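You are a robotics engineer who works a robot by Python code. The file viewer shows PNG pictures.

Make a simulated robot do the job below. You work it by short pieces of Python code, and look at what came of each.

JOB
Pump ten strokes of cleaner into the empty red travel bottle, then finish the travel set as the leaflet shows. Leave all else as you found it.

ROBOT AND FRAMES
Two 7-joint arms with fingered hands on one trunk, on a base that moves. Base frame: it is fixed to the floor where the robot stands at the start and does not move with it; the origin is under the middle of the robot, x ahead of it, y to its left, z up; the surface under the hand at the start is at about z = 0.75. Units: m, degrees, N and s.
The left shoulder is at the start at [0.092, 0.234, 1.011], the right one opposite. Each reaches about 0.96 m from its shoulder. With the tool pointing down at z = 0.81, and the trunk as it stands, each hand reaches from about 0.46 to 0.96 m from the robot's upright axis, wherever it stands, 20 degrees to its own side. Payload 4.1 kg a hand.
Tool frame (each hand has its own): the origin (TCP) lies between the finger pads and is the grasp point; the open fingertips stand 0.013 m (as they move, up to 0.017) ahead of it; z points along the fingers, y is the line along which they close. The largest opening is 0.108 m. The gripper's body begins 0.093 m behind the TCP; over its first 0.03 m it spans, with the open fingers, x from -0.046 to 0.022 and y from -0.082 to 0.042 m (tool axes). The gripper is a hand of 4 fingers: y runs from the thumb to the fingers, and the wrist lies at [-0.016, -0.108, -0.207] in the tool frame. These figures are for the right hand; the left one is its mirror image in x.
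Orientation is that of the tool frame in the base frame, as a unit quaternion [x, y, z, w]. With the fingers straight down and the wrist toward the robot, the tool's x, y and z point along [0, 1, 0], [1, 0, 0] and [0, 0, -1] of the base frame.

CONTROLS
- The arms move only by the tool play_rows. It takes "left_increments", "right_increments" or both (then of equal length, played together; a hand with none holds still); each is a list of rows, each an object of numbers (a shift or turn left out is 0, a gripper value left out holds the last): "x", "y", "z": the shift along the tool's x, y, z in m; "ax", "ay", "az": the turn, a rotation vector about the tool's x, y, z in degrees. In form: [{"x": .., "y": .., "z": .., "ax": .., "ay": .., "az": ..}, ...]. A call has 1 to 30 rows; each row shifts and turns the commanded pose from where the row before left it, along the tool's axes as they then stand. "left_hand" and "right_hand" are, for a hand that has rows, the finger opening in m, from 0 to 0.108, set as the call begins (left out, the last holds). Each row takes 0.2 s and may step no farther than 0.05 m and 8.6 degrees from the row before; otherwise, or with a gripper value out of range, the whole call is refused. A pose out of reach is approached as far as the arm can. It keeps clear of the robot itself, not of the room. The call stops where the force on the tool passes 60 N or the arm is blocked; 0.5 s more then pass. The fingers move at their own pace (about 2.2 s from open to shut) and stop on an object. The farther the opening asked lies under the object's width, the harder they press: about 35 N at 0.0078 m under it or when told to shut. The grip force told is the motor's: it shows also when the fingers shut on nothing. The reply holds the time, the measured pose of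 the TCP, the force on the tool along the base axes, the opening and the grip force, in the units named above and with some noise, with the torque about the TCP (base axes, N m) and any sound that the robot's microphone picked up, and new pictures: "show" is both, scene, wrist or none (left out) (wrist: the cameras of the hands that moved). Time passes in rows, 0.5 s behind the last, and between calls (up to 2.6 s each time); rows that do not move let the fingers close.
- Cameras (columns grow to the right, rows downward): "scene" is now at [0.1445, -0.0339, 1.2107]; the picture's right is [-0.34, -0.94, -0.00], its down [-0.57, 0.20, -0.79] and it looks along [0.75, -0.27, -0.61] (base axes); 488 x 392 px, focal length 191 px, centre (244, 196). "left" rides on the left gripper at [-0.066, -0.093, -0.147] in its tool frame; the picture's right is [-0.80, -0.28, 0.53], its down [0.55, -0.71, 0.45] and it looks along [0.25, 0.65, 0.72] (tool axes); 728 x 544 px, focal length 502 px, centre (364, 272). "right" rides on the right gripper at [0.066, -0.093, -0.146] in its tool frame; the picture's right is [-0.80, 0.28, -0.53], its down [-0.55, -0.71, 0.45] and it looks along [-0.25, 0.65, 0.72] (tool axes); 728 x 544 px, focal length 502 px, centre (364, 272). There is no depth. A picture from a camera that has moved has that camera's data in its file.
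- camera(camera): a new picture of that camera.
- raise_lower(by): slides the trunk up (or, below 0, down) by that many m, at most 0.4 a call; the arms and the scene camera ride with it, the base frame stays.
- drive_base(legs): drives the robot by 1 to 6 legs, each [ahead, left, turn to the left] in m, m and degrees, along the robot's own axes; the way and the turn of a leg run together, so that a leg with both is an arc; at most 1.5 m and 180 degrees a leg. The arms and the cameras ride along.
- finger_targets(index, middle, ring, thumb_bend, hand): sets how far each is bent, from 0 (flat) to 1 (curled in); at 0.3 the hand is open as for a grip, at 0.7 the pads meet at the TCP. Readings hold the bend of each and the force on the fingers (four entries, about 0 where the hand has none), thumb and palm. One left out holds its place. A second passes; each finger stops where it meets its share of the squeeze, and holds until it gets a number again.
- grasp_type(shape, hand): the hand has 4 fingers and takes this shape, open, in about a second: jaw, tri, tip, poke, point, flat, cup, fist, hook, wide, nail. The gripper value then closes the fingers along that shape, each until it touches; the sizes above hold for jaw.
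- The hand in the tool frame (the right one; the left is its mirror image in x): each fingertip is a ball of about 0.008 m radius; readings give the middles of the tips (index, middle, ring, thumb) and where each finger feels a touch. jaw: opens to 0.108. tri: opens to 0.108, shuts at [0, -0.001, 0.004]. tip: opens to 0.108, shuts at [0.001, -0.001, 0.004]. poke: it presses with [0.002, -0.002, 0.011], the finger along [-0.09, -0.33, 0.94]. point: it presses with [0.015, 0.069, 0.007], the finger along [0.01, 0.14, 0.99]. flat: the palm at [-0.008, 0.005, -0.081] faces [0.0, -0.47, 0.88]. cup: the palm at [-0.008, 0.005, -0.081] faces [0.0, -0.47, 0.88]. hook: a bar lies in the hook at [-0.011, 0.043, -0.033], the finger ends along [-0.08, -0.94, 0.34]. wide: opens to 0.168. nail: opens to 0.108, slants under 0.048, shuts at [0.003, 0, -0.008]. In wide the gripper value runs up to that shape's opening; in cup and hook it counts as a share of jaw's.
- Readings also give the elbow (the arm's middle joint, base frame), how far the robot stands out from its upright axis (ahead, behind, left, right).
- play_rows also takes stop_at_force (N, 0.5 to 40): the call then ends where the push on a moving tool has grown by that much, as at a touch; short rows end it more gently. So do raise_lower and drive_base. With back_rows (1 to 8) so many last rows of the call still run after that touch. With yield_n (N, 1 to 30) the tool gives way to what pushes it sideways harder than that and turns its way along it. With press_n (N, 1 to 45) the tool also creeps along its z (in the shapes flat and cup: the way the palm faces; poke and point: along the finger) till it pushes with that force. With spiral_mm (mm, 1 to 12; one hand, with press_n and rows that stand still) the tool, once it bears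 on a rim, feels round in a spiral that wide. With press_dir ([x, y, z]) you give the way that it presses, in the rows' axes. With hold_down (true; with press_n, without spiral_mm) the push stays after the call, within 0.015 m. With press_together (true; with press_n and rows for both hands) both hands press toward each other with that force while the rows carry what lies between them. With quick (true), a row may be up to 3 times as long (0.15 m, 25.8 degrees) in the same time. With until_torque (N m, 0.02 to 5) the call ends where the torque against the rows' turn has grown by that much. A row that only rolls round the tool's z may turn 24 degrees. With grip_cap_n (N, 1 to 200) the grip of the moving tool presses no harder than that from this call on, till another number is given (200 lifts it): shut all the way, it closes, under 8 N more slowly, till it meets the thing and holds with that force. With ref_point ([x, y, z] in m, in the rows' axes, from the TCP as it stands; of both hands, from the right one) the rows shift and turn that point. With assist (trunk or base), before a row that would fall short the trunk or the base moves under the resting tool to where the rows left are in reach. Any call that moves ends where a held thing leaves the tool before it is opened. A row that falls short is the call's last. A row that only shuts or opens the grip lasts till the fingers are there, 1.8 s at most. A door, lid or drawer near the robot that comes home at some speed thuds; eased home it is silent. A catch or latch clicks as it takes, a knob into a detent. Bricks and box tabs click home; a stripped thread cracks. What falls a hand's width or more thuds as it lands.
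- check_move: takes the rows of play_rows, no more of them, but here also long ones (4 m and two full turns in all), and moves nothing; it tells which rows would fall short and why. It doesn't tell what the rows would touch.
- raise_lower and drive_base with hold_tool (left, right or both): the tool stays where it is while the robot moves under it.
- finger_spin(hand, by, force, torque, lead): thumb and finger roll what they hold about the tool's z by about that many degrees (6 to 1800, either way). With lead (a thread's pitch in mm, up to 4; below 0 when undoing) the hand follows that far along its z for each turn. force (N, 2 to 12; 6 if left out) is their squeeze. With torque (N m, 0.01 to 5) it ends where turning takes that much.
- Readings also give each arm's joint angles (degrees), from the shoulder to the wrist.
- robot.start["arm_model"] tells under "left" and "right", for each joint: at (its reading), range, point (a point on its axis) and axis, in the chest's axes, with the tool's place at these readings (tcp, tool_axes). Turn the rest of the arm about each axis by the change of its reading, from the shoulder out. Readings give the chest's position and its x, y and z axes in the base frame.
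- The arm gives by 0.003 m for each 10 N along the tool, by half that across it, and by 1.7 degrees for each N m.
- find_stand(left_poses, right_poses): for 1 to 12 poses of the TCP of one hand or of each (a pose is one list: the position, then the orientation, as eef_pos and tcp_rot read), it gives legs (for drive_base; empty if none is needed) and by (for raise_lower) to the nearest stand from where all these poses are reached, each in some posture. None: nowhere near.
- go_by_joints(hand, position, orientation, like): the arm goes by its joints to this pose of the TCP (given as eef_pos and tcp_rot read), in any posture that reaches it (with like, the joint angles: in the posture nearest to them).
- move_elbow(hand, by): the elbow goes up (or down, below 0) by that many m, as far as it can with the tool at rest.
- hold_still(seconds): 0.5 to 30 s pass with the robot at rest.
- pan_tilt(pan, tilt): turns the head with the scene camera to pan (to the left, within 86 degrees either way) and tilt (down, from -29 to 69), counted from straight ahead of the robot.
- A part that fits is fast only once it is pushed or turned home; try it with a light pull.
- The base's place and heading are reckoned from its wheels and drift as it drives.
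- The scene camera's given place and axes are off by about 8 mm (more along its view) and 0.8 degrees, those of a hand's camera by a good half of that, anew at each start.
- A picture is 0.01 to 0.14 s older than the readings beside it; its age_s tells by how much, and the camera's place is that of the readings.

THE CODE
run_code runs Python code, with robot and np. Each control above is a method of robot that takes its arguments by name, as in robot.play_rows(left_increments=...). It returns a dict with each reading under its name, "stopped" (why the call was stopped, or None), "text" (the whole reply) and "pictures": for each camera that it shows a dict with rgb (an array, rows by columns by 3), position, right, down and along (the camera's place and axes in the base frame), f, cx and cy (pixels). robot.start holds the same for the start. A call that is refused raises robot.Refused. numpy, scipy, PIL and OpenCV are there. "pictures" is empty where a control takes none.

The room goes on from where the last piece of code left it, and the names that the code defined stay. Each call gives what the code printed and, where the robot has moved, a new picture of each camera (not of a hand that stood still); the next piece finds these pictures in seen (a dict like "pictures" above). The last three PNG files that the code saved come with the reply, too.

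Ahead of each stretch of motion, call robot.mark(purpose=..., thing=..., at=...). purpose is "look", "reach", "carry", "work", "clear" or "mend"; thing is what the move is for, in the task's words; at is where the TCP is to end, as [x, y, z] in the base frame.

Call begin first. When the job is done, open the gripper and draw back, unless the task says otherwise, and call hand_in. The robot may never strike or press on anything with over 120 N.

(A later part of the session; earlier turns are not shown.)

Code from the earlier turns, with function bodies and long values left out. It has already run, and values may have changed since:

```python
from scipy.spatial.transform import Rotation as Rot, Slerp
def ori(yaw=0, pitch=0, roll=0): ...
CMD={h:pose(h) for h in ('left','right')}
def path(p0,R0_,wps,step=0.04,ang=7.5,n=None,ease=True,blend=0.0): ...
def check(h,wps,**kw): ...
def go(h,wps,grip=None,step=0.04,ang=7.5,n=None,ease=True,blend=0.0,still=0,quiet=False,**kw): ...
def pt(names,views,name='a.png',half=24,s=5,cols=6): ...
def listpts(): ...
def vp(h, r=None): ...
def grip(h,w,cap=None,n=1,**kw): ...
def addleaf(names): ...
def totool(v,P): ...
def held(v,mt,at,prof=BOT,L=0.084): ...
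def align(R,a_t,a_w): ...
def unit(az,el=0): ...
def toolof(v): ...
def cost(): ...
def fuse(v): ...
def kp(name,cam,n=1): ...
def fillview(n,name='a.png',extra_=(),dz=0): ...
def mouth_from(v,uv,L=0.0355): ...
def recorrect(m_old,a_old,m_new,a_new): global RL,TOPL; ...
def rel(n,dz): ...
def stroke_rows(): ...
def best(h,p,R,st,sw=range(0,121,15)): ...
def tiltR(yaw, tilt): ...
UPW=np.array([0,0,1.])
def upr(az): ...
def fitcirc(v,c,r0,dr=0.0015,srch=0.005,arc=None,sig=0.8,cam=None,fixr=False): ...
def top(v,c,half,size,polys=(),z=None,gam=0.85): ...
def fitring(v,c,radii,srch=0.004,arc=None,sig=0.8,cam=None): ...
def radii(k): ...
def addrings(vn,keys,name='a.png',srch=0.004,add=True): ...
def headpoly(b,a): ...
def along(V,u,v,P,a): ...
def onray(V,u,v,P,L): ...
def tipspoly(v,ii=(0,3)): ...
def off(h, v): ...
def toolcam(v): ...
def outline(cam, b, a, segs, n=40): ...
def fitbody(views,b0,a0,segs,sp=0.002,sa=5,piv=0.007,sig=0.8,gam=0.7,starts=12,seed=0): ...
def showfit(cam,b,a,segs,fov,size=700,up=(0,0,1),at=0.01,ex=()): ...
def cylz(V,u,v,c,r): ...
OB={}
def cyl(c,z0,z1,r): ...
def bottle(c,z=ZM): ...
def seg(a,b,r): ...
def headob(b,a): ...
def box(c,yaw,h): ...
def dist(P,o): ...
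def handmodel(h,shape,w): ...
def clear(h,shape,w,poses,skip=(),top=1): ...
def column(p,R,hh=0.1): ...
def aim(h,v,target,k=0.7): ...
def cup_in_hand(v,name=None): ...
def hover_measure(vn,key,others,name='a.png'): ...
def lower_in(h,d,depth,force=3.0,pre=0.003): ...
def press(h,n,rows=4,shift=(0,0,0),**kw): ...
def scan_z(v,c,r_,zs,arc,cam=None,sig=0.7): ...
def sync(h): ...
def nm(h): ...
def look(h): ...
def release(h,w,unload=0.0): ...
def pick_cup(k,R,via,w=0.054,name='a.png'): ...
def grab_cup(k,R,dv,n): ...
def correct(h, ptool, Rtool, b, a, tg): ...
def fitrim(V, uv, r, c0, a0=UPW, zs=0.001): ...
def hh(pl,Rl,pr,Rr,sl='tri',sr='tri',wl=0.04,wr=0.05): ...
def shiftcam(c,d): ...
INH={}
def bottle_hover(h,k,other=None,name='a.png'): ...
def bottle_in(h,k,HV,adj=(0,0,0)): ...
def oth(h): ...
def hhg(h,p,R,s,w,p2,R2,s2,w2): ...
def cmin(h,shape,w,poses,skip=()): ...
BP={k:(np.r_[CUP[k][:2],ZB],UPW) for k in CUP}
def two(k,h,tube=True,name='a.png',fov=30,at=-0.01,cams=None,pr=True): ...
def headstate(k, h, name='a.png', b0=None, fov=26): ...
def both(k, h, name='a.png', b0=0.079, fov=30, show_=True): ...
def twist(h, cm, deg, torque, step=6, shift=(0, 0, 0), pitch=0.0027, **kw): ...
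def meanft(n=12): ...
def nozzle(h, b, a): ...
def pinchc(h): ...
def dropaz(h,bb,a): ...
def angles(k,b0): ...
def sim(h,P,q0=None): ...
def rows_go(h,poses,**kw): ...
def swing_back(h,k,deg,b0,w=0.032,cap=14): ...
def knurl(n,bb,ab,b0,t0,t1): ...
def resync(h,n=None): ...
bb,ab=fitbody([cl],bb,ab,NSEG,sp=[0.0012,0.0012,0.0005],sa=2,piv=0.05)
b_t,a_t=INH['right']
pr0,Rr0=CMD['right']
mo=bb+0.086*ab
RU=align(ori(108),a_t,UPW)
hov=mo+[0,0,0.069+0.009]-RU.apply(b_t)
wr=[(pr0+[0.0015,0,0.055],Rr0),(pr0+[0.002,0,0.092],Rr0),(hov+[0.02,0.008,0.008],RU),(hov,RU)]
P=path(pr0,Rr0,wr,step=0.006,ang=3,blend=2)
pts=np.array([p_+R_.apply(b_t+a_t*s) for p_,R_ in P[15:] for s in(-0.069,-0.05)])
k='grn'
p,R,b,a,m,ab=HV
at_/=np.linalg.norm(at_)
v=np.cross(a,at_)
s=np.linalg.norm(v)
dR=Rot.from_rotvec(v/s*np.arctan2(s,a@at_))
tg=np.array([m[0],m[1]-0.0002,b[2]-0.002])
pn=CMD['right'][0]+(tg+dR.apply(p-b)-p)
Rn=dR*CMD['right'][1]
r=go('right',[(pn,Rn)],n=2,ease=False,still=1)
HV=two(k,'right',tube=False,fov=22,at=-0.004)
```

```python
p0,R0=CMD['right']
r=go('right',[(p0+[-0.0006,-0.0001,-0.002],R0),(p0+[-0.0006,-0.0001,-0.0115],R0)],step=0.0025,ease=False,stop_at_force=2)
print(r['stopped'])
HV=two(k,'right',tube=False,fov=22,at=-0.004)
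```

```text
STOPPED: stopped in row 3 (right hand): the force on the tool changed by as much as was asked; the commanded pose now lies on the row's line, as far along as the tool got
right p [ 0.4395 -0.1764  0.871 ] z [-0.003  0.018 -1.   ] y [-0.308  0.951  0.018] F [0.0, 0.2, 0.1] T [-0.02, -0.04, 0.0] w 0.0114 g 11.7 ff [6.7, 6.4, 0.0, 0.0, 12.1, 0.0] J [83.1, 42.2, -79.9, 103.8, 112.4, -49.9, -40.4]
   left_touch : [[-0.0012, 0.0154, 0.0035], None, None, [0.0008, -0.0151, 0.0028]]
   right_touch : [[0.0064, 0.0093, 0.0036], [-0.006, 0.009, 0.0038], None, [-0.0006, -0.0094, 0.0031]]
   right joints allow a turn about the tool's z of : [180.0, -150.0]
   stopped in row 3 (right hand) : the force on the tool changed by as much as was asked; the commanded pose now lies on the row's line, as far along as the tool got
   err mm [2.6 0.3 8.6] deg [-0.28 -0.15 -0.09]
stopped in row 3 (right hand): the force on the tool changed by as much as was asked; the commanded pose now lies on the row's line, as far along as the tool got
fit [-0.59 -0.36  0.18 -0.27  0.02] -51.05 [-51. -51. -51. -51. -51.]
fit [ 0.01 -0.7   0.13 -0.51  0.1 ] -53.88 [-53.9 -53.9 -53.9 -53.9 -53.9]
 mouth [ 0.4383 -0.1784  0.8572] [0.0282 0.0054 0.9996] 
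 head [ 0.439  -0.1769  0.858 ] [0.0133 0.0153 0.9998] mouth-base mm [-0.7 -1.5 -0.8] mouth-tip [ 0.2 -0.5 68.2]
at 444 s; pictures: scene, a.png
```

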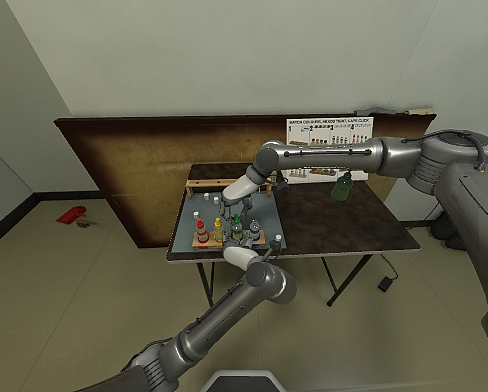

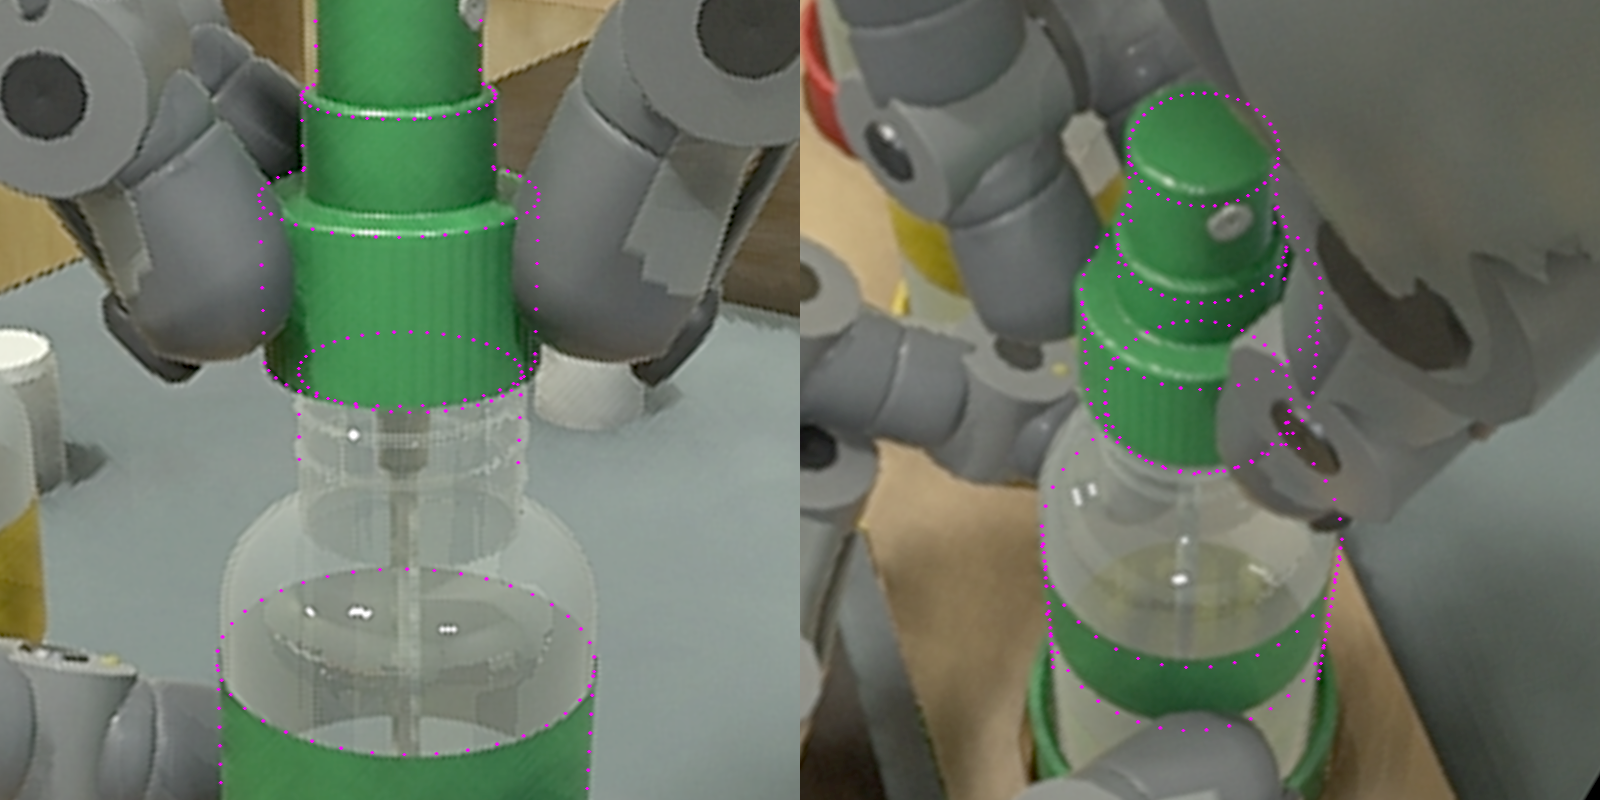

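```python
p0,R0=CMD['right']
r=go('right',[(p0+[-0.0005,-0.0009,0.0],R0)],n=1,quiet=True)
p0,R0=CMD['right']
r=go('right',[(p0+[0,0,-0.009],R0)],step=0.0023,ease=False,stop_at_force=2.5)
HV=two(k,'right',tube=False,fov=22,at=-0.004)
```

```text
STOPPED: stopped in row 4 (right hand): the force on the tool changed by as much as was asked; the commanded pose now lies on the row's line, as far along as the tool got
right p [ 0.4382 -0.1769  0.8636] z [ 0.001  0.02  -1.   ] y [-0.308  0.951  0.019] F [0.1, 0.6, 1.3] T [0.01, -0.02, 0.03] w 0.0115 g 12.6 ff [6.8, 6.9, 0.1, 0.0, 12.4, 0.0] J [82.4, 42.1, -80.1, 103.9, 111.7, -49.5, -40.5]
   left_touch : [[-0.0014, 0.0146, 0.0036], None, None, [0.001, -0.0151, 0.0029]]
   right_touch : [[0.0077, 0.0086, 0.0035], [-0.0061, 0.0096, 0.0041], None, [0.0003, -0.0105, 0.0034]]
   right joints allow a turn about the tool's z of : [180.0, -150.0]
   stopped in row 4 (right hand) : the force on the tool changed by as much as was asked; the commanded pose now lies on the row's line, as far along as the tool got
   err mm [-0.8  0.4  1.6] deg [ 0.15 -0.21 -0.  ]
fit [-0.46  0.28 -0.17 -0.4   0.66] -47.93 [-47.9 -47.9 -47.9 -47.9 -47.9]
fit [-0.06  0.4  -0.31 -0.02  0.48] -56.21 [-56.2 -56.2 -56.2 -56.2 -56.2]
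 mouth [ 0.4382 -0.1778  0.8568] [0.0169 0.0043 0.9998] 
 head [ 0.4381 -0.1778  0.8506] [0.003  0.0138 0.9999] mouth-base mm [0.1 0.  6.3] mouth-tip [ 0.3  1.  75.2]
at 448 s; pictures: scene, right, a.png
```

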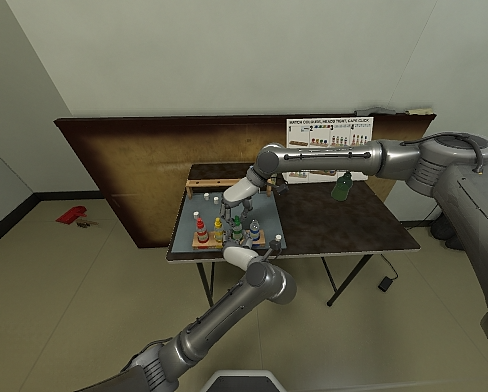

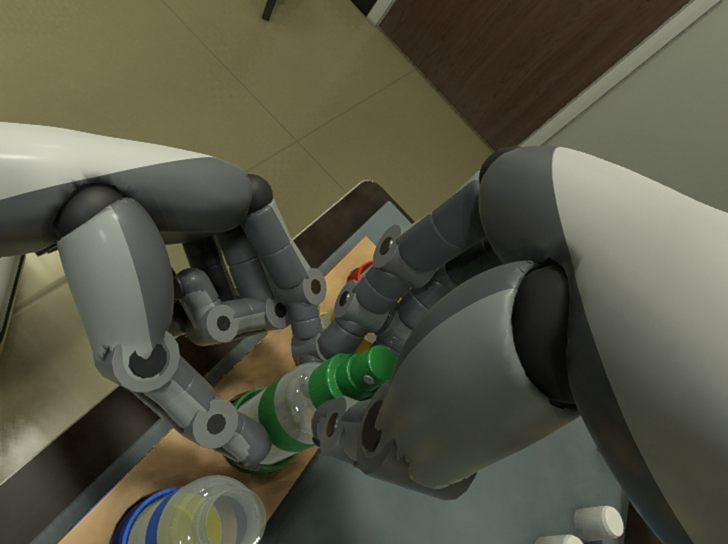

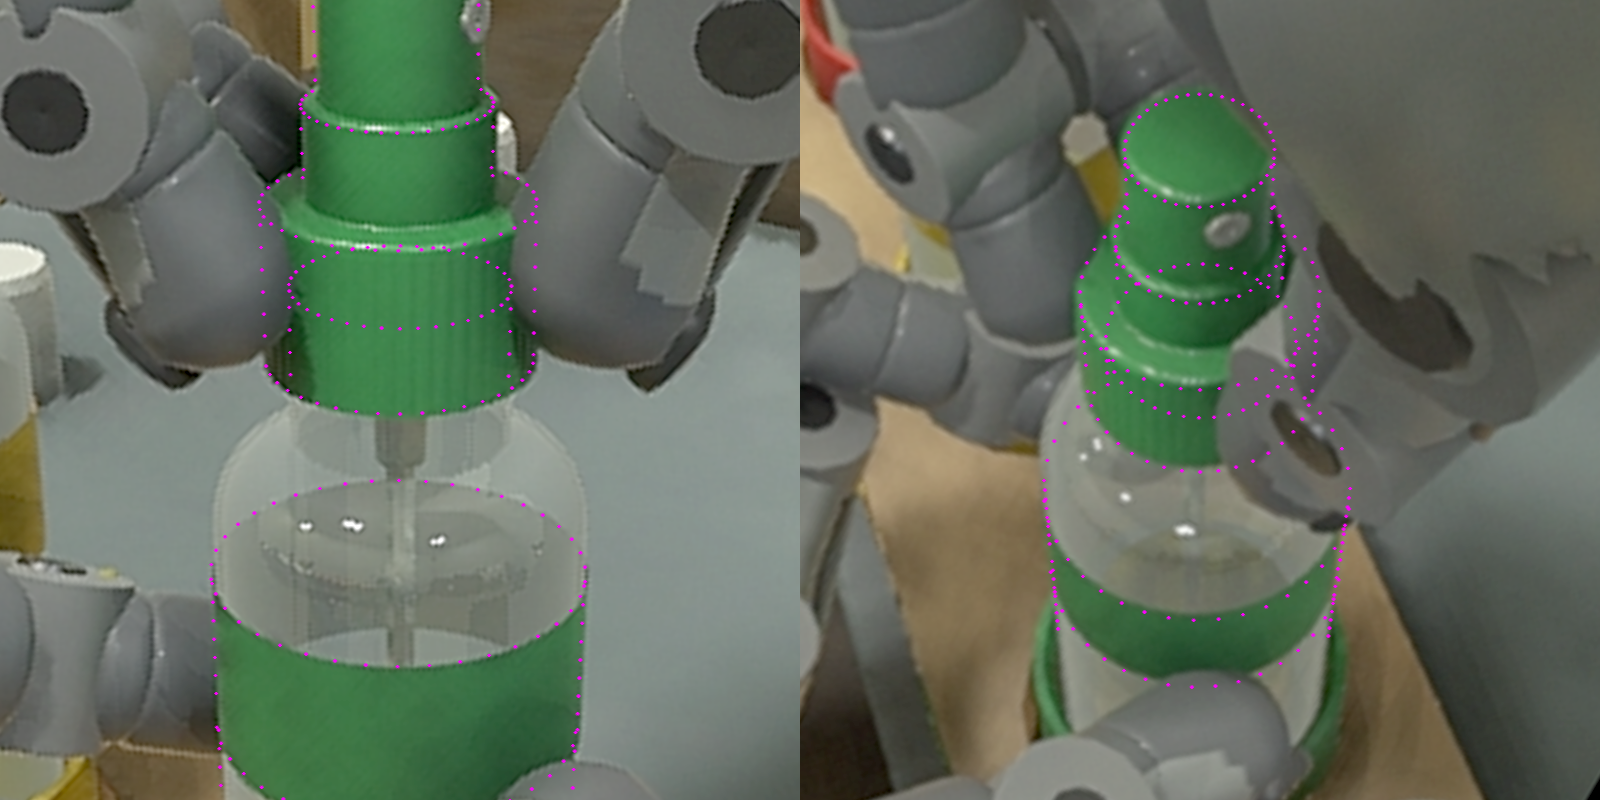

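```python
p,R,b,a,m,ab=HV;BP[k]=(m-0.086*ab,ab)
cm=R.inv().apply(b+0.00675*a-p);print(cm)
robot.mark(purpose='work',thing='green head',at=[float(x) for x in CMD['right'][0]-[0,0,0.004]])
r=twist('right',np.array([0.0002,0.0,cm[2]]),148,0.12,step=8.4,shift=(0,0,-0.0003))
b,a=headstate(k,'left',b0=0.0784)
```

```text
[0.0004 0.     0.007 ]
left p [ 0.4308 -0.1783  0.8133] z [ 0.939 -0.02  -0.344] y [0.022 1.    0.   ] F [0.0, 0.5, 0.2] T [-0.02, 0.02, 0.01] w 0.0278 g 12.4 ff [11.0, 0.1, 0.1, 0.0, 10.6, 0.0] J [15.0, -0.9, -49.1, 115.0, 111.9, 105.0, -44.2]
right p [ 0.4375 -0.1772  0.8623] z [ 0.007 -0.019 -1.   ] y [ 0.764 -0.645  0.017] F [0.3, 0.4, 1.4] T [0.02, 0.0, 0.03] w 0.012 g 12.0 ff [6.4, 7.4, 0.0, 0.0, 11.8, 0.1] J [88.8, 24.0, -90.5, 114.5, 63.9, -106.7, 148.4]
   left_touch : [[-0.0013, 0.0159, 0.0037], None, None, [0.0009, -0.0153, 0.003]]
   right_touch : [[0.0075, 0.009, 0.0041], [-0.0078, 0.009, 0.0038], None, [0.0, -0.01, 0.0029]]
   right joints allow a turn about the tool's z of : [30.0, -120.0]
 turned 148.1 []
fit [-0.81  0.06  0.14 -0.02 -0.87] -33.9 [-33.9 -33.9 -33.9 -33.9 -33.9]
fit [-0.21 -0.3   0.1   0.29 -0.52] -30.78 [-30.8 -30.8 -30.8 -30.8 -30.8]
 collar above the foot mm 78.49 off [-0.3 -0.3  0. ] tilt 0.6 b [ 0.4374 -0.1781  0.8495]
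at 454 s; pictures: scene, right, a.png
```

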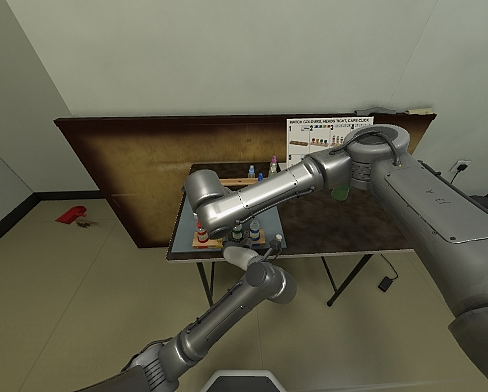

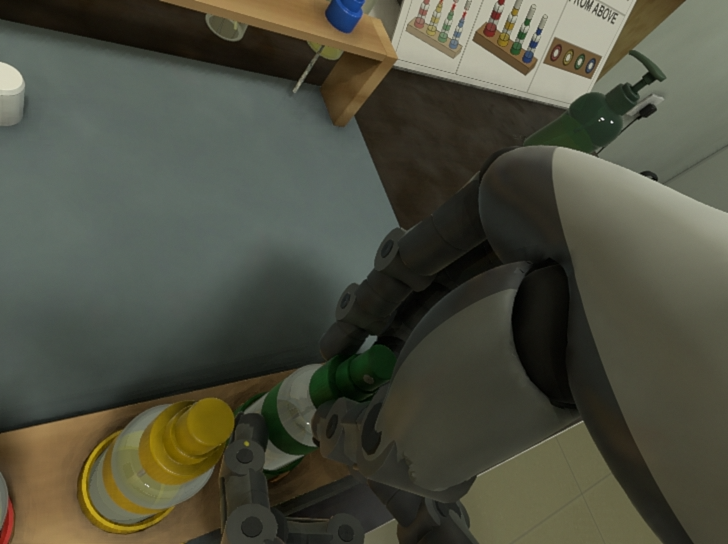

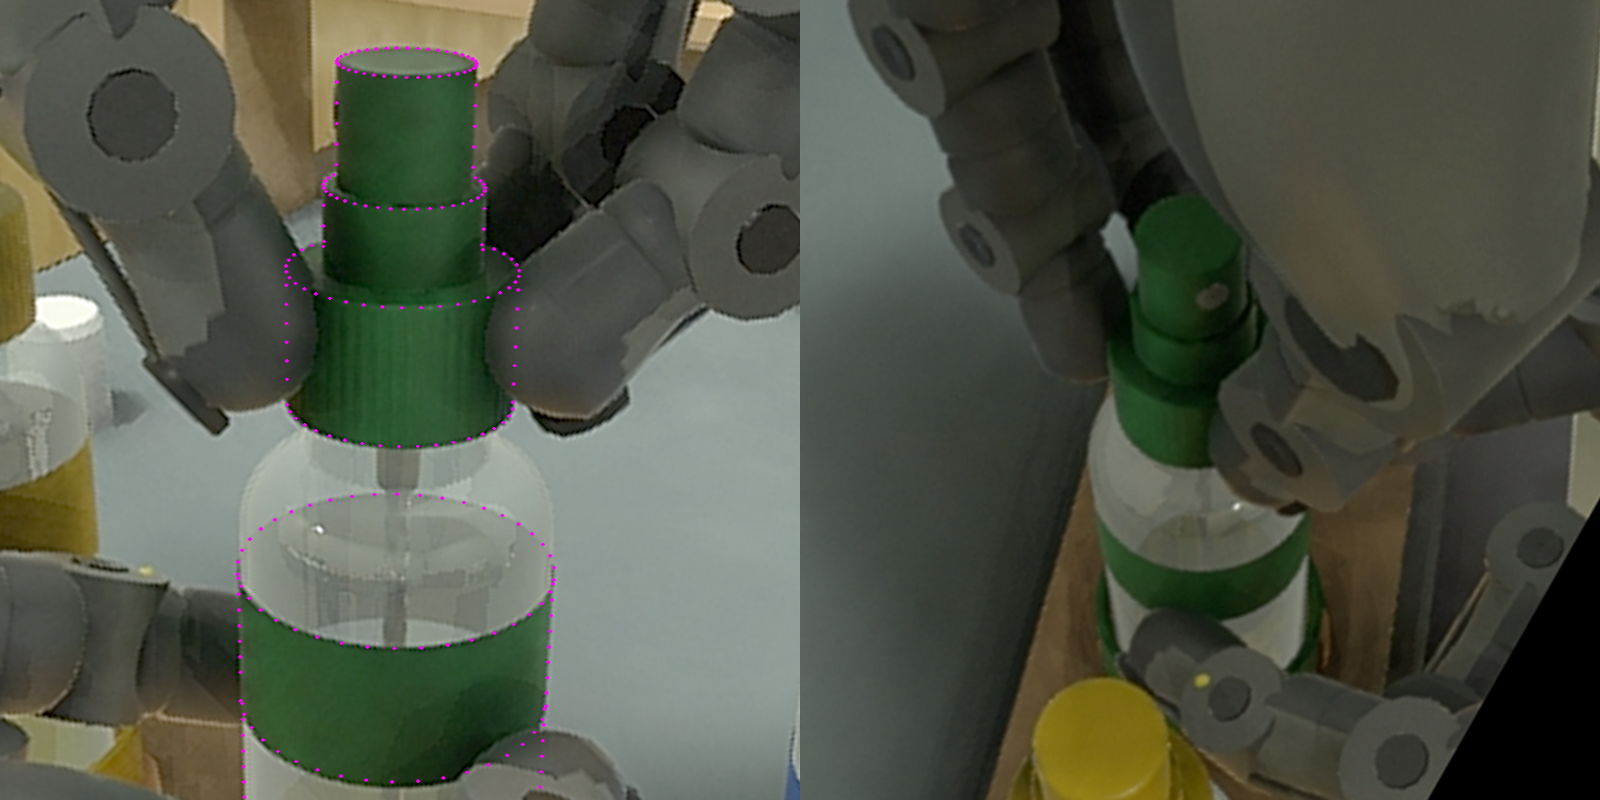

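```python
X=swing_back('right',k,148,0.0784,cap=14)
print(X[2])
r=twist('right',X[2],150,0.12,step=8.4)
b,a=headstate(k,'left',b0=0.0773)
```

```text
fit [ 1.43  0.33 -0.75 -0.3   0.12] -59.19 [-59.2 -59.2 -59.2 -59.2 -59.2]
fit [-0.04  0.23  0.07  0.09  0.07] -32.52 [-32.5 -32.5 -32.5 -32.5 -32.5]
 foot [ 0.4368 -0.1773  0.7702] axis [ 0.0295 -0.0026  0.9996] collar [ 0.4391 -0.1775  0.8486] 
 collar middle in the screwing tool mm [-0.6  0.4  6.9] bottle in the holding tool [1.3 1.7 8. ]
fit [-0.96  0.49  0.2   1.01  0.83] -55.69 [-55.7 -55.7 -55.7 -55.7 -55.7]
fit [-0.05  0.44  0.04  0.12  0.16] -27.07 [-27.1 -27.1 -27.1 -27.1 -27.1]
 foot [ 0.4366 -0.178   0.7704] axis [0.0166 0.0163 0.9997] collar [ 0.4379 -0.1767  0.8488] 
 collar middle in the screwing tool mm [-0.1  0.9  3.9] bottle in the holding tool [1.6 1.8 7.3]
[-0.0001  0.0009  0.0039]
left p [ 0.4304 -0.1763  0.8136] z [ 0.939 -0.02  -0.344] y [0.022 1.    0.   ] F [-0.4, 1.6, -0.4] T [-0.06, 0.0, -0.01] w 0.0272 g 12.0 ff [11.6, 0.1, 0.0, 0.1, 9.8, 0.1] J [14.8, -0.8, -49.2, 114.6, 111.9, 104.7, -43.5]
right p [ 0.4371 -0.176   0.8594] z [-0.018  0.012 -1.   ] y [ 0.744 -0.668 -0.021] F [0.7, -1.1, 0.2] T [-0.01, -0.04, 0.02] w 0.0124 g 9.8 ff [8.8, 7.7, 0.0, 0.0, 12.7, 0.0] J [98.2, 23.9, -100.2, 114.1, 71.3, -93.8, 153.6]
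   left_touch : [[-0.0009, 0.0158, 0.0034], None, None, [0.0012, -0.0136, 0.0024]]
   right_touch : [[0.0068, 0.009, 0.0047], [-0.0065, 0.0092, 0.0045], None, [0.0008, -0.0107, 0.0032]]
   right joints allow a turn about the tool's z of : [30.0, -310.0]
 turned 149.9 []
fit [-0.79  1.26  0.6   0.91 -0.95] -31.29 [-31.3 -31.3 -31.3 -31.2 -31.2]
fit [-0.34 -0.08  0.03  0.43 -0.57] -32.53 [-32.5 -32.5 -32.5 -32.5 -32.5]
 collar above the foot mm 77.32 off [-0.4 -0.1  0. ] tilt 0.7 b [ 0.4372 -0.1752  0.8483]
at 477 s; pictures: scene, right, a.png
```

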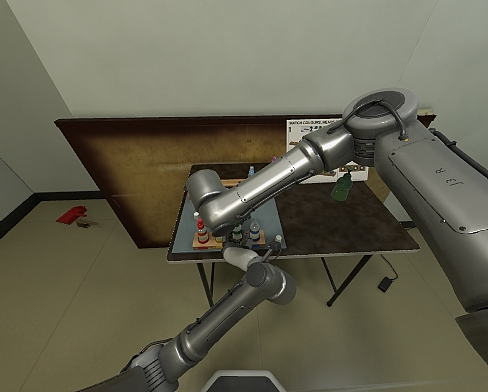

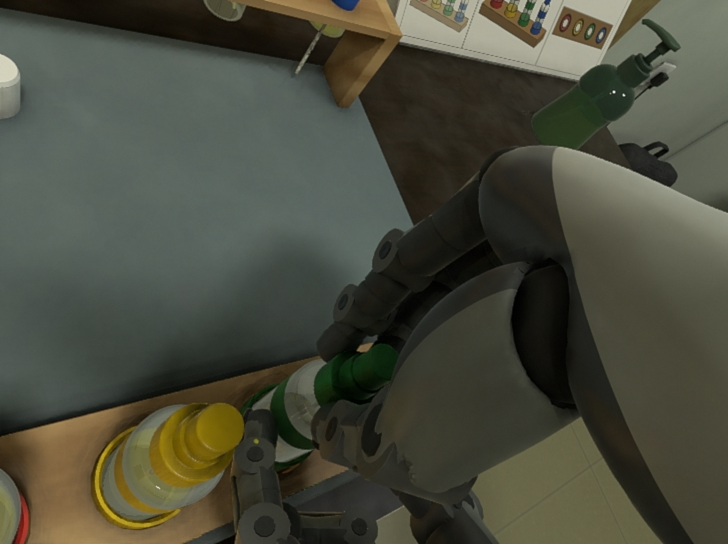

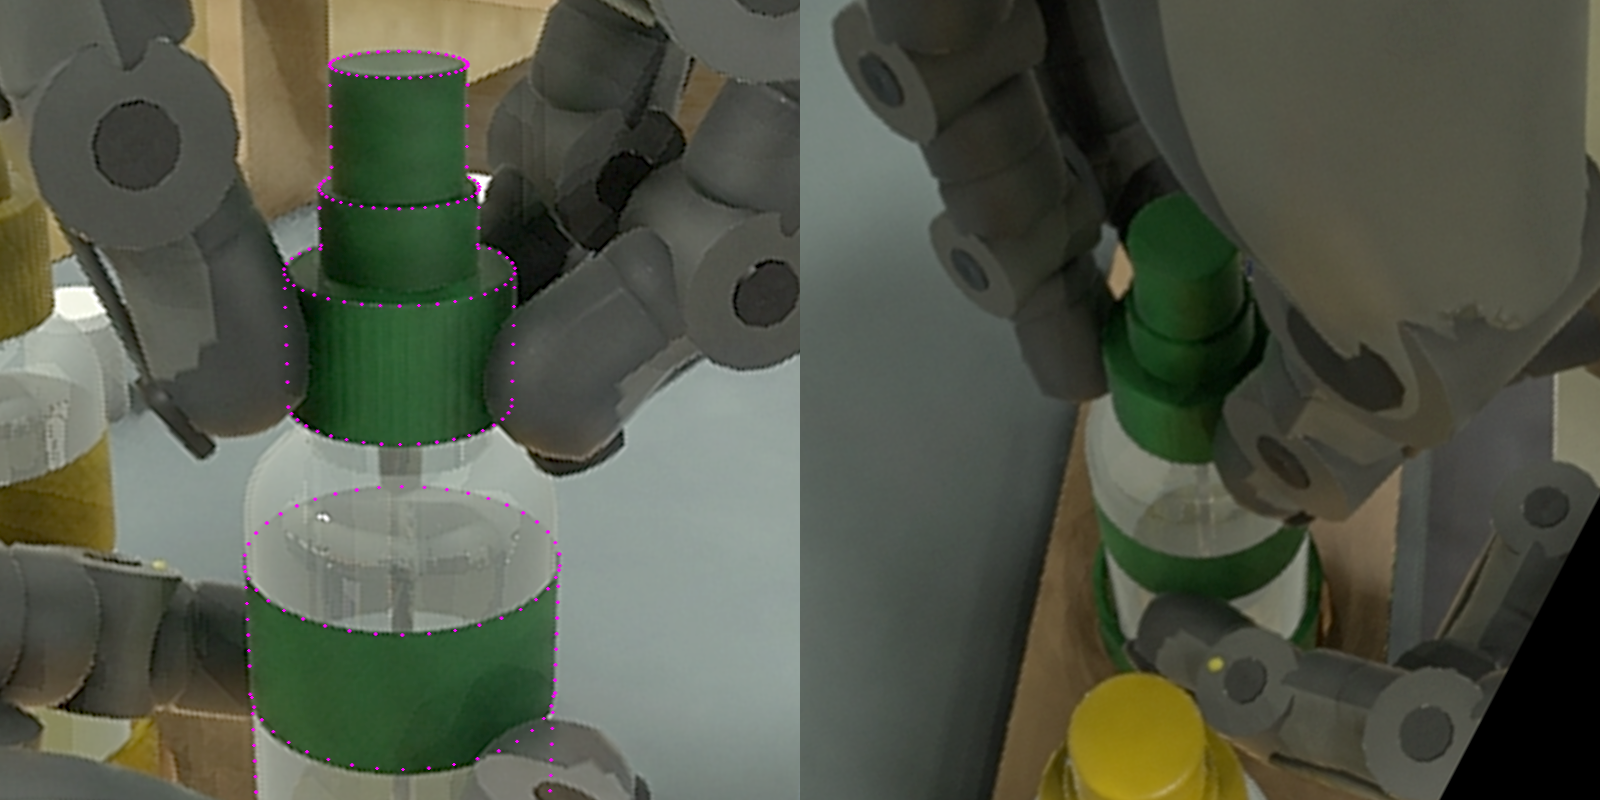

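```python
X=swing_back('right',k,150,0.0773,cap=14)
print(X[2])
cm=X[2]*np.array([0.5,0.5,1])
r=twist('right',cm,150,0.12,step=8.4)
b,a=headstate(k,'left',b0=0.0762)
```

```text
fit [ 2.19 -1.82 -1.37 -1.97  0.16] -58.12 [-58.1 -58.1 -58.1 -58.1 -58.1]
fit [ 0.12 -0.09  0.1   0.27  0.01] -30.38 [-30.4 -30.4 -30.4 -30.4 -30.4]
 foot [ 0.4374 -0.1772  0.7697] axis [ 0.0288 -0.0035  0.9996] collar [ 0.4397 -0.1775  0.8469] 
 collar middle in the screwing tool mm [-1.2 -2.6  4.7] bottle in the holding tool [1.6 1.  8.6]
fit [-1.08 -0.08  0.65 -0.53  0.98] -63.49 [-63.5 -63.5 -63.5 -63.5 -63.5]
fit [-0.11  0.28 -0.13 -0.03 -0.23] -31.93 [-31.9 -31.9 -31.9 -31.9 -31.9]
 foot [ 0.4374 -0.1768  0.7703] axis [ 0.0108 -0.0111  0.9999] collar [ 0.4383 -0.1777  0.8476] 
 collar middle in the screwing tool mm [1.7 0.4 3. ] bottle in the holding tool [1.3 1.1 7.7]
[0.0017 0.0004 0.003 ]
left p [ 0.4313 -0.1766  0.8133] z [ 0.939 -0.02  -0.344] y [0.022 1.    0.   ] F [1.3, 0.8, -0.2] T [0.0, -0.01, 0.03] w 0.0261 g 11.5 ff [10.9, 0.1, 0.1, 0.1, 10.0, 0.0] J [14.9, -0.9, -49.1, 114.7, 111.9, 104.8, -43.8]
right p [ 0.4372 -0.1787  0.8559] z [ 0.018 -0.001 -1.   ] y [ 0.744 -0.668  0.014] F [-1.1, -1.5, 1.8] T [-0.05, 0.01, 0.06] w 0.0122 g 13.6 ff [8.9, 6.9, 0.1, 0.0, 12.0, 0.0] J [97.7, 23.7, -100.6, 115.1, 69.3, -95.5, 155.2]
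   left_touch : [[-0.0006, 0.0157, 0.0034], None, None, [0.0011, -0.0141, 0.0035]]
   right_touch : [[0.0061, 0.0105, 0.0051], [-0.005, 0.0084, 0.0039], None, [0.0011, -0.0112, 0.0037]]
   right joints allow a turn about the tool's z of : [30.0, -310.0]
 turned 149.9 []
fit [-0.22  0.44  0.82  1.68 -1.48] -31.65 [-31.7 -31.6 -31.6 -31.6 -31.6]
fit [ 0.04 -0.38 -0.36  0.46 -0.8 ] -31.41 [-31.4 -31.4 -31.4 -31.4 -31.4]
 collar above the foot mm 75.84 off [-0.1 -0.4  0. ] tilt 0.9 b [ 0.4387 -0.177   0.8469]
at 505 s; pictures: scene, a.png
```

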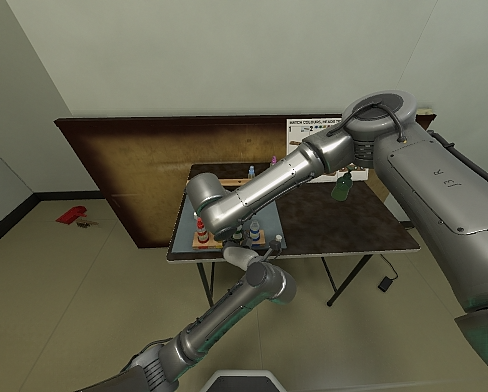

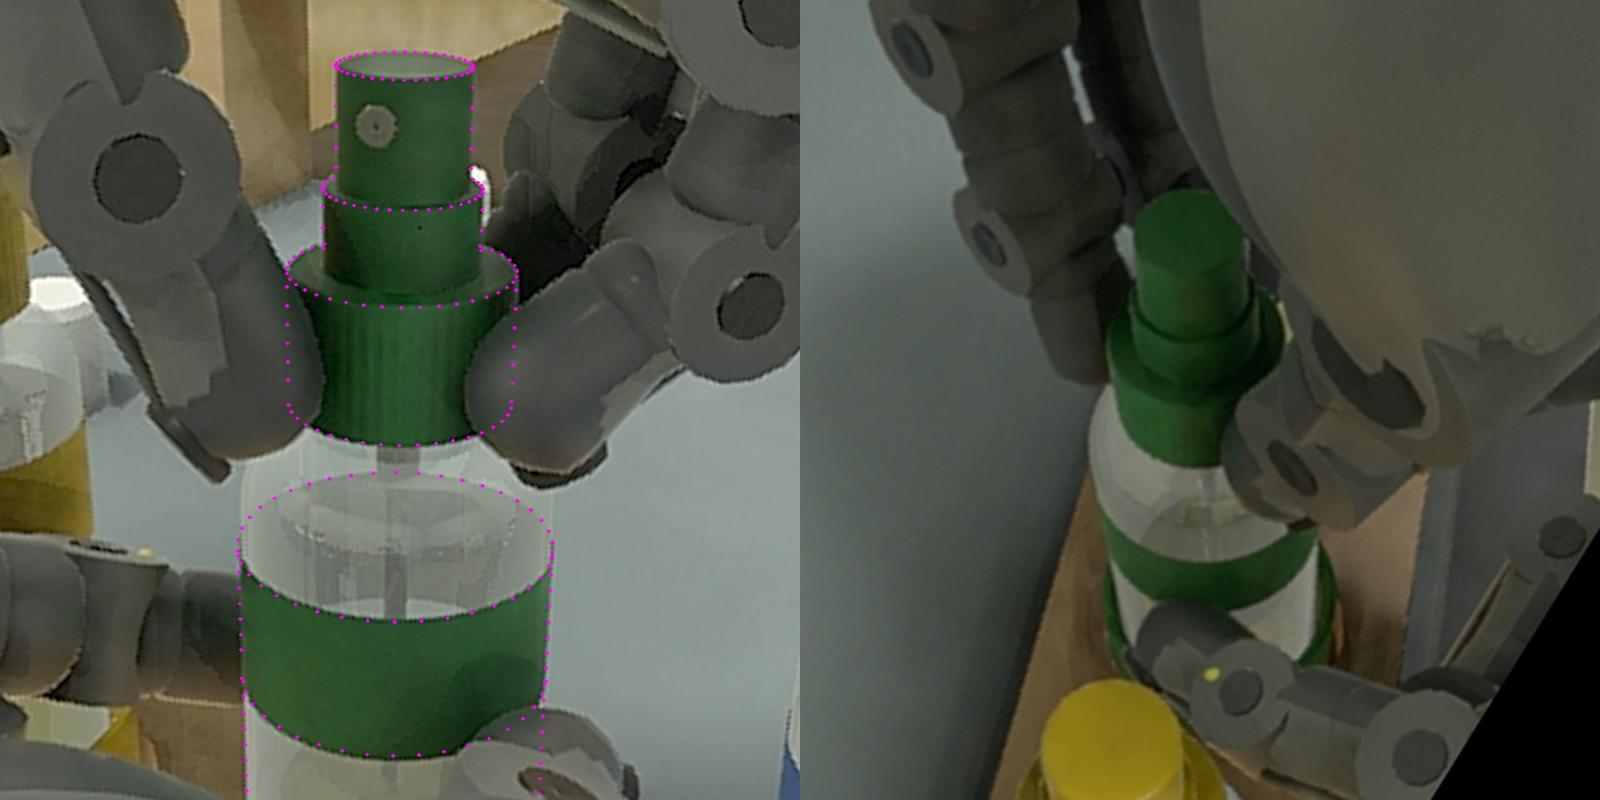

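```python
X=swing_back('right',k,145,0.076,cap=24)
print(X[2])
r=grip('left',0.0,cap=24)
cm=X[2]*np.array([0.5,0.5,1])
r=twist('right',cm,148,0.14,step=7)
b,a=headstate(k,'left',b0=0.0752)
```

```text
fit [ 0.53  0.61 -0.76 -1.48  1.03] -55.49 [-55.5 -55.5 -55.5 -55.5 -55.5]
fit [ 0.38  0.91  0.33  0.92 -0.02] -30.87 [-30.9 -30.9 -30.9 -30.9 -30.9]
 foot [ 0.4375 -0.1757  0.7703] axis [ 0.0191 -0.0085  0.9998] collar [ 0.439  -0.1763  0.8463] 
 collar middle in the screwing tool mm [-1.5  2.5  3.1] bottle in the holding tool [1.2 2.2 8.2]
fit [-0.46 -0.11 -0.25  1.11  1.34] -60.6 [-60.6 -60.6 -60.6 -60.6 -60.6]
fit [-0.05  0.29 -0.01  0.27 -0.26] -29.4 [-29.4 -29.4 -29.4 -29.4 -29.4]
 foot [ 0.4384 -0.1771  0.7701] axis [-0.0023  0.013   0.9999] collar [ 0.4382 -0.1761  0.8461] 
 collar middle in the screwing tool mm [1.5 0.3 4.5] bottle in the holding tool [1.4 1.7 8. ]
[0.0015 0.0003 0.0045]
left p [ 0.4312 -0.1767  0.8128] z [ 0.939 -0.02  -0.344] y [0.022 1.    0.   ] F [0.0, 1.0, 0.3] T [-0.1, 0.02, 0.01] w 0.0265 g 23.8 ff [23.8, 0.0, 0.0, 0.0, 23.1, 0.1] J [14.9, -0.9, -49.1, 114.9, 111.9, 104.9, -43.9]
   left_mean force : [-0.12, 1.13, 0.09]
   left_touch : [[-0.0027, 0.016, 0.0034], None, None, [0.0018, -0.0136, 0.0034]]
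   right_mean force : [-0.05, -0.4, -0.12]
   right_touch : [[0.0074, 0.0097, 0.0051], [-0.0062, 0.005, 0.0039], None, [-0.001, -0.0113, 0.0031]]
   left joints allow a turn about the tool's z of : [180.0, -20.0]
   tips [[-0.0039, 0.02, 0.0031], [0.0097, -0.002, -0.0632], [0.0271, -0.0047, -0.0702], [0.0008, -0.0196, 0.0016]]
STOPPED: stopped in row 16 (right hand): the torque grew by the amount asked; the commanded pose is now the measured one
left p [ 0.4307 -0.1772  0.813 ] z [ 0.939 -0.025 -0.344] y [ 0.025  1.    -0.004] F [0.7, 0.4, 0.5] T [-0.04, -0.01, -0.01] w 0.024 g 24.8 ff [24.7, 0.0, 0.0, 0.0, 23.6, 0.0] J [14.7, -0.7, -49.1, 114.9, 112.3, 104.6, -43.5]
right p [ 0.439  -0.1786  0.8549] z [-0.007 -0.019 -1.   ] y [ 0.999  0.049 -0.008] F [0.4, -1.1, 0.4] T [-0.02, 0.01, 0.04] w 0.0085 g 23.7 ff [12.2, 6.0, 0.1, 0.0, 19.9, 0.0] J [98.1, 34.1, -108.8, 123.7, 44.6, -71.9, 122.1]
   left_touch : [[-0.0011, 0.0174, 0.0044], None, None, [0.0009, -0.0125, 0.0025]]
   right_touch : [[0.0102, 0.0087, 0.0031], [-0.0059, 0.0052, 0.004], None, [0.001, -0.012, 0.0035]]
   right joints allow a turn about the tool's z of : [70.0, -270.0]
   stopped in row 16 (right hand) : the torque grew by the amount asked; the commanded pose is now the measured one
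 turned 100.1 []
fit [-0.96  1.04  0.69  1.93 -0.95] -29.03 [-29.  -29.  -28.9 -28.9 -28.9]
fit [ 0.18 -0.55 -0.02 -1.11 -0.57] -20.74 [-20.7 -20.7 -20.7 -20.7 -20.7]
 collar above the foot mm 75.16 off [ 0.1 -0.4  0. ] tilt 1.2 b [ 0.4379 -0.1747  0.8459]
at 531 s; pictures: scene, right, a.png
```

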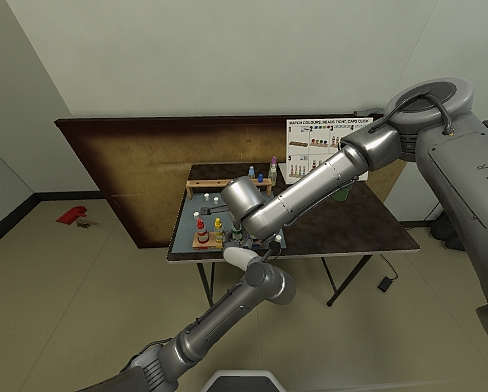

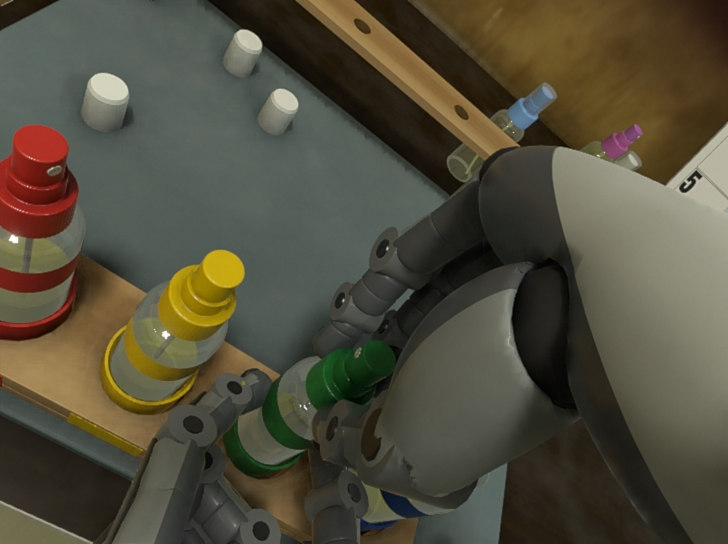

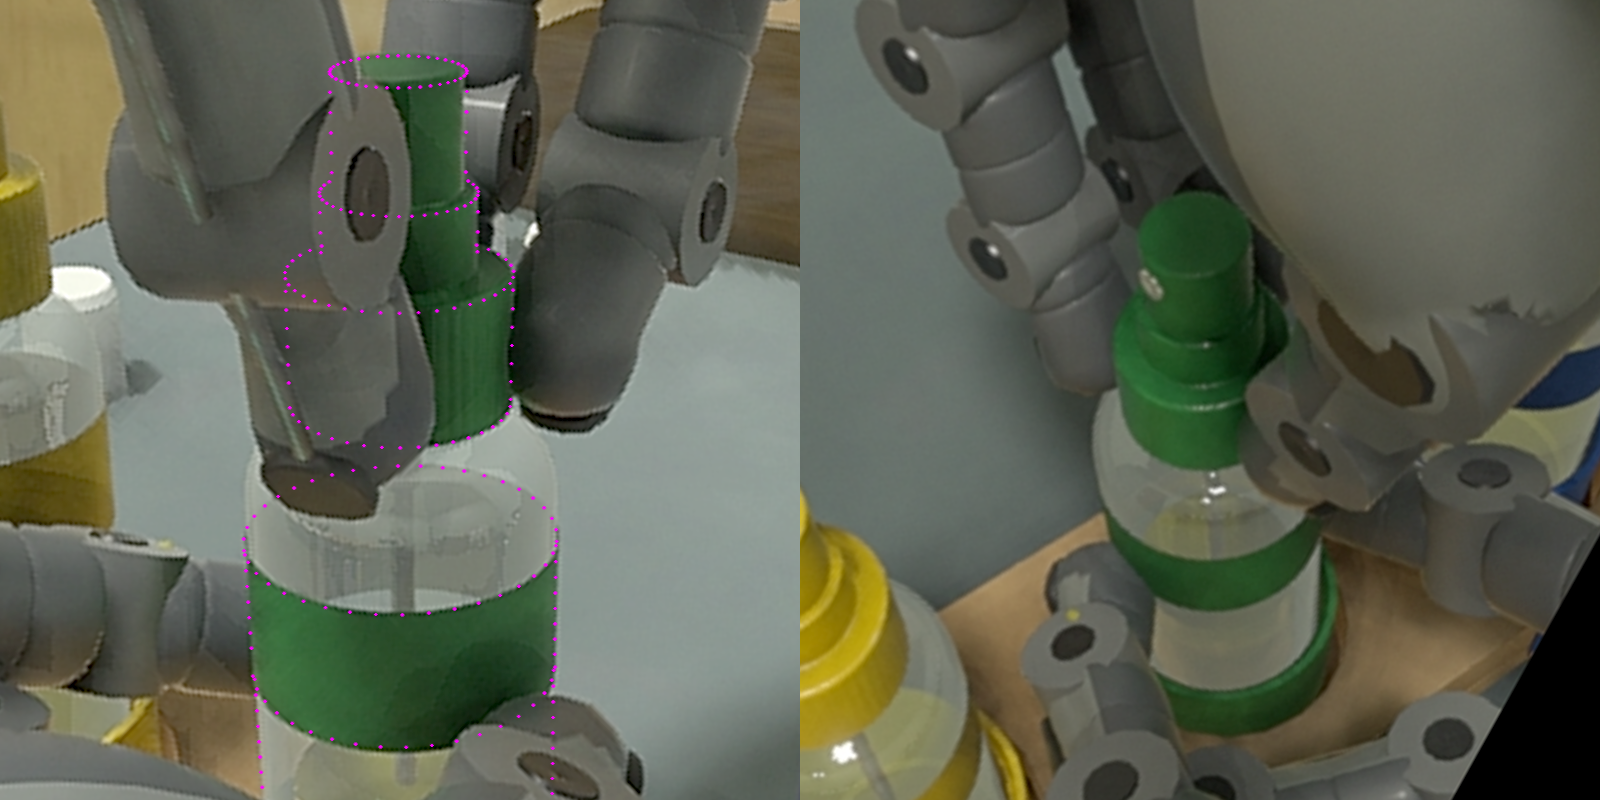

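```python
r=twist('right',cm,22,0.17,step=2.6)
b,a=headstate(k,'left',b0=0.075)
```

```text
left p [ 0.4303 -0.1768  0.8144] z [ 0.939 -0.025 -0.344] y [ 0.025  1.    -0.004] F [-2.5, 0.9, 2.7] T [0.0, 0.03, -0.12] w 0.023 g 23.7 ff [21.0, 0.1, 0.0, 0.0, 22.4, 0.1] J [14.5, -0.6, -49.2, 114.7, 112.3, 104.5, -43.2]
right p [ 0.4392 -0.1783  0.8558] z [-0.008 -0.013 -1.   ] y [ 0.945 -0.327 -0.003] F [1.6, -1.2, -0.1] T [0.02, -0.04, 0.14] w 0.0079 g 23.9 ff [23.8, 10.4, 0.0, 0.1, 21.8, 0.1] J [98.1, 28.5, -105.0, 120.1, 56.7, -84.7, 137.9]
   left_touch : [[-0.0004, 0.0168, 0.0051], None, None, [-0.0001, -0.0118, 0.0033]]
   right_touch : [[0.0084, 0.0103, 0.0055], [-0.0047, 0.0055, 0.0031], None, [0.003, -0.011, 0.0029]]
   right joints allow a turn about the tool's z of : [50.0, -290.0]
 turned 21.9 []
fit [ 2.47 -0.53  1.03  1.84 -1.43] -29.31 [-29.3 -29.3 -29.3 -29.3 -29.3]
fit [ 0.21 -0.7   0.13  0.13 -0.43] -21.97 [-22. -22. -22. -22. -22.]
 collar above the foot mm 75.09 off [ 0.2 -0.7  0. ] tilt 0.4 b [ 0.4411 -0.1748  0.8469]
at 537 s; pictures: scene, right, a.png
```

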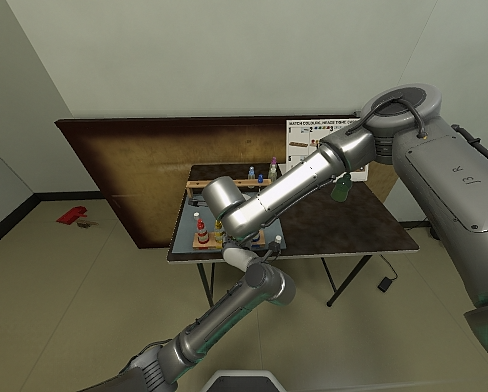

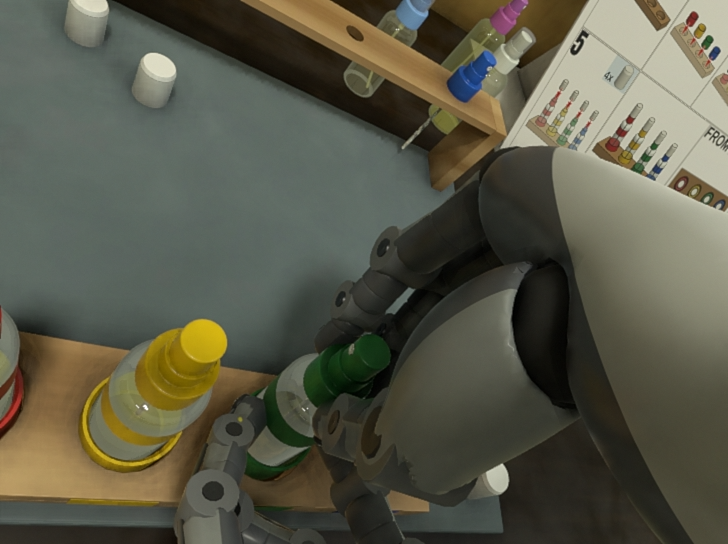

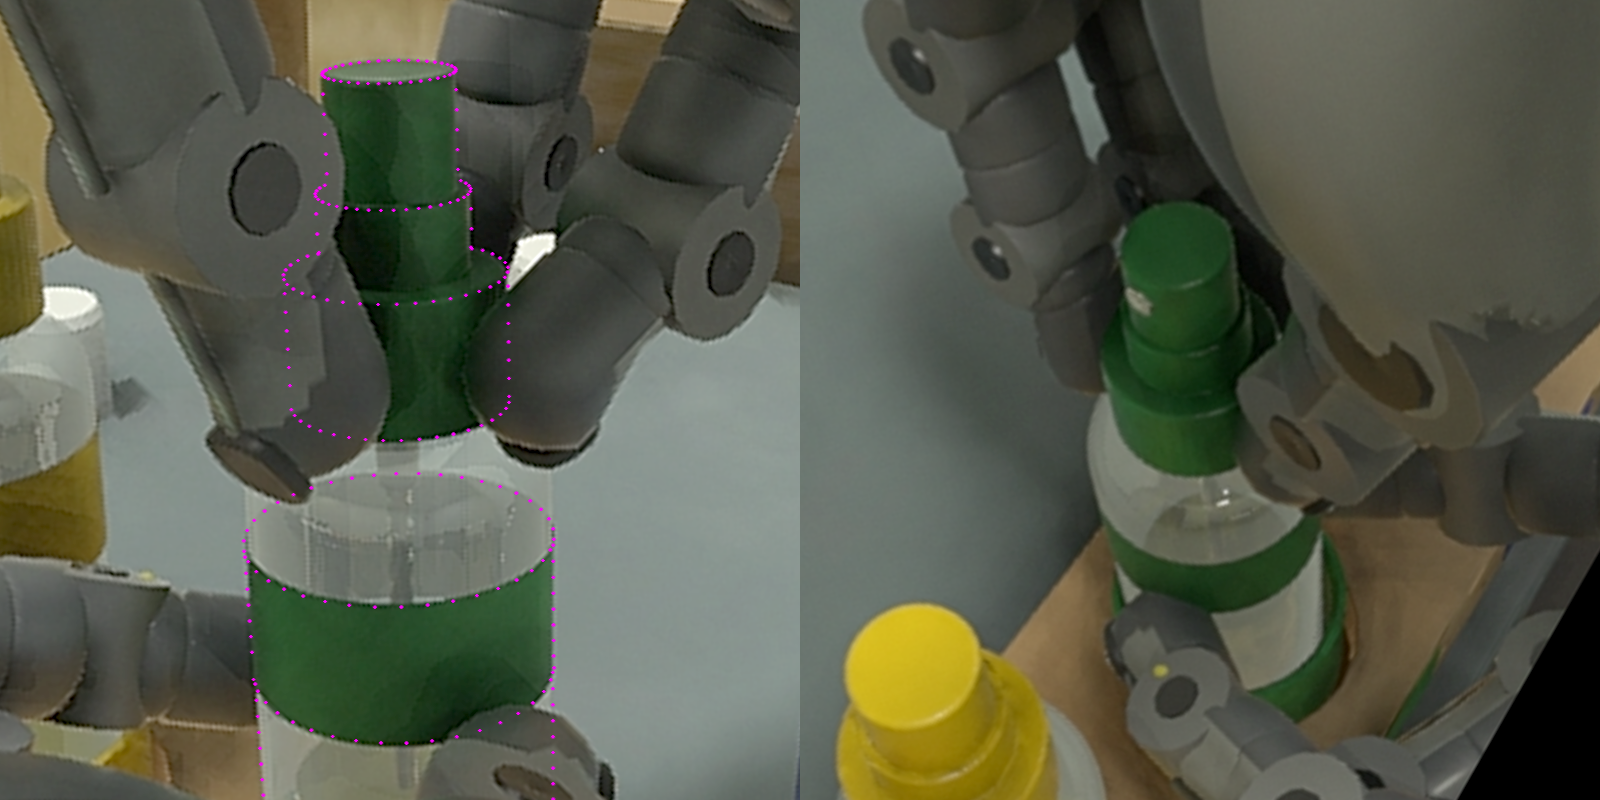

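```python
print(r['left_fingertips'],r['right_fingertips'])
X=both(k,'left',b0=0.075,fov=40)
print(CMD['right'][0],CMD['left'][0])
```

```text
[[0.0003, 0.0205, 0.0038], [0.0093, -0.0026, -0.0644], [0.0278, -0.0048, -0.0702], [-0.0005, -0.0173, 0.0021]] [[0.0108, 0.0141, 0.0049], [-0.0091, 0.0058, 0.0028], [-0.0279, -0.0036, -0.0708], [-0.0001, -0.0152, 0.0015]]
fit [-0.16  0.15  0.32 -1.12 -0.12] -53.98 [-54. -54. -54. -54. -54.]
fit [-0.05 -0.04  0.06 -0.01  0.07] -26.65 [-26.7 -26.7 -26.7 -26.7 -26.7]
 foot [ 0.4373 -0.1783  0.7722] axis [0.046  0.0547 0.9974] collar [ 0.4407 -0.1742  0.8471] 
 collar middle in the screwing tool mm [ 4.5 -0.3  2.7] bottle in the holding tool [-0.7  1.3  8.9]
[ 0.4385 -0.1753  0.8568] [ 0.4299 -0.1775  0.8128]
at 542 s; pictures: a.png
```

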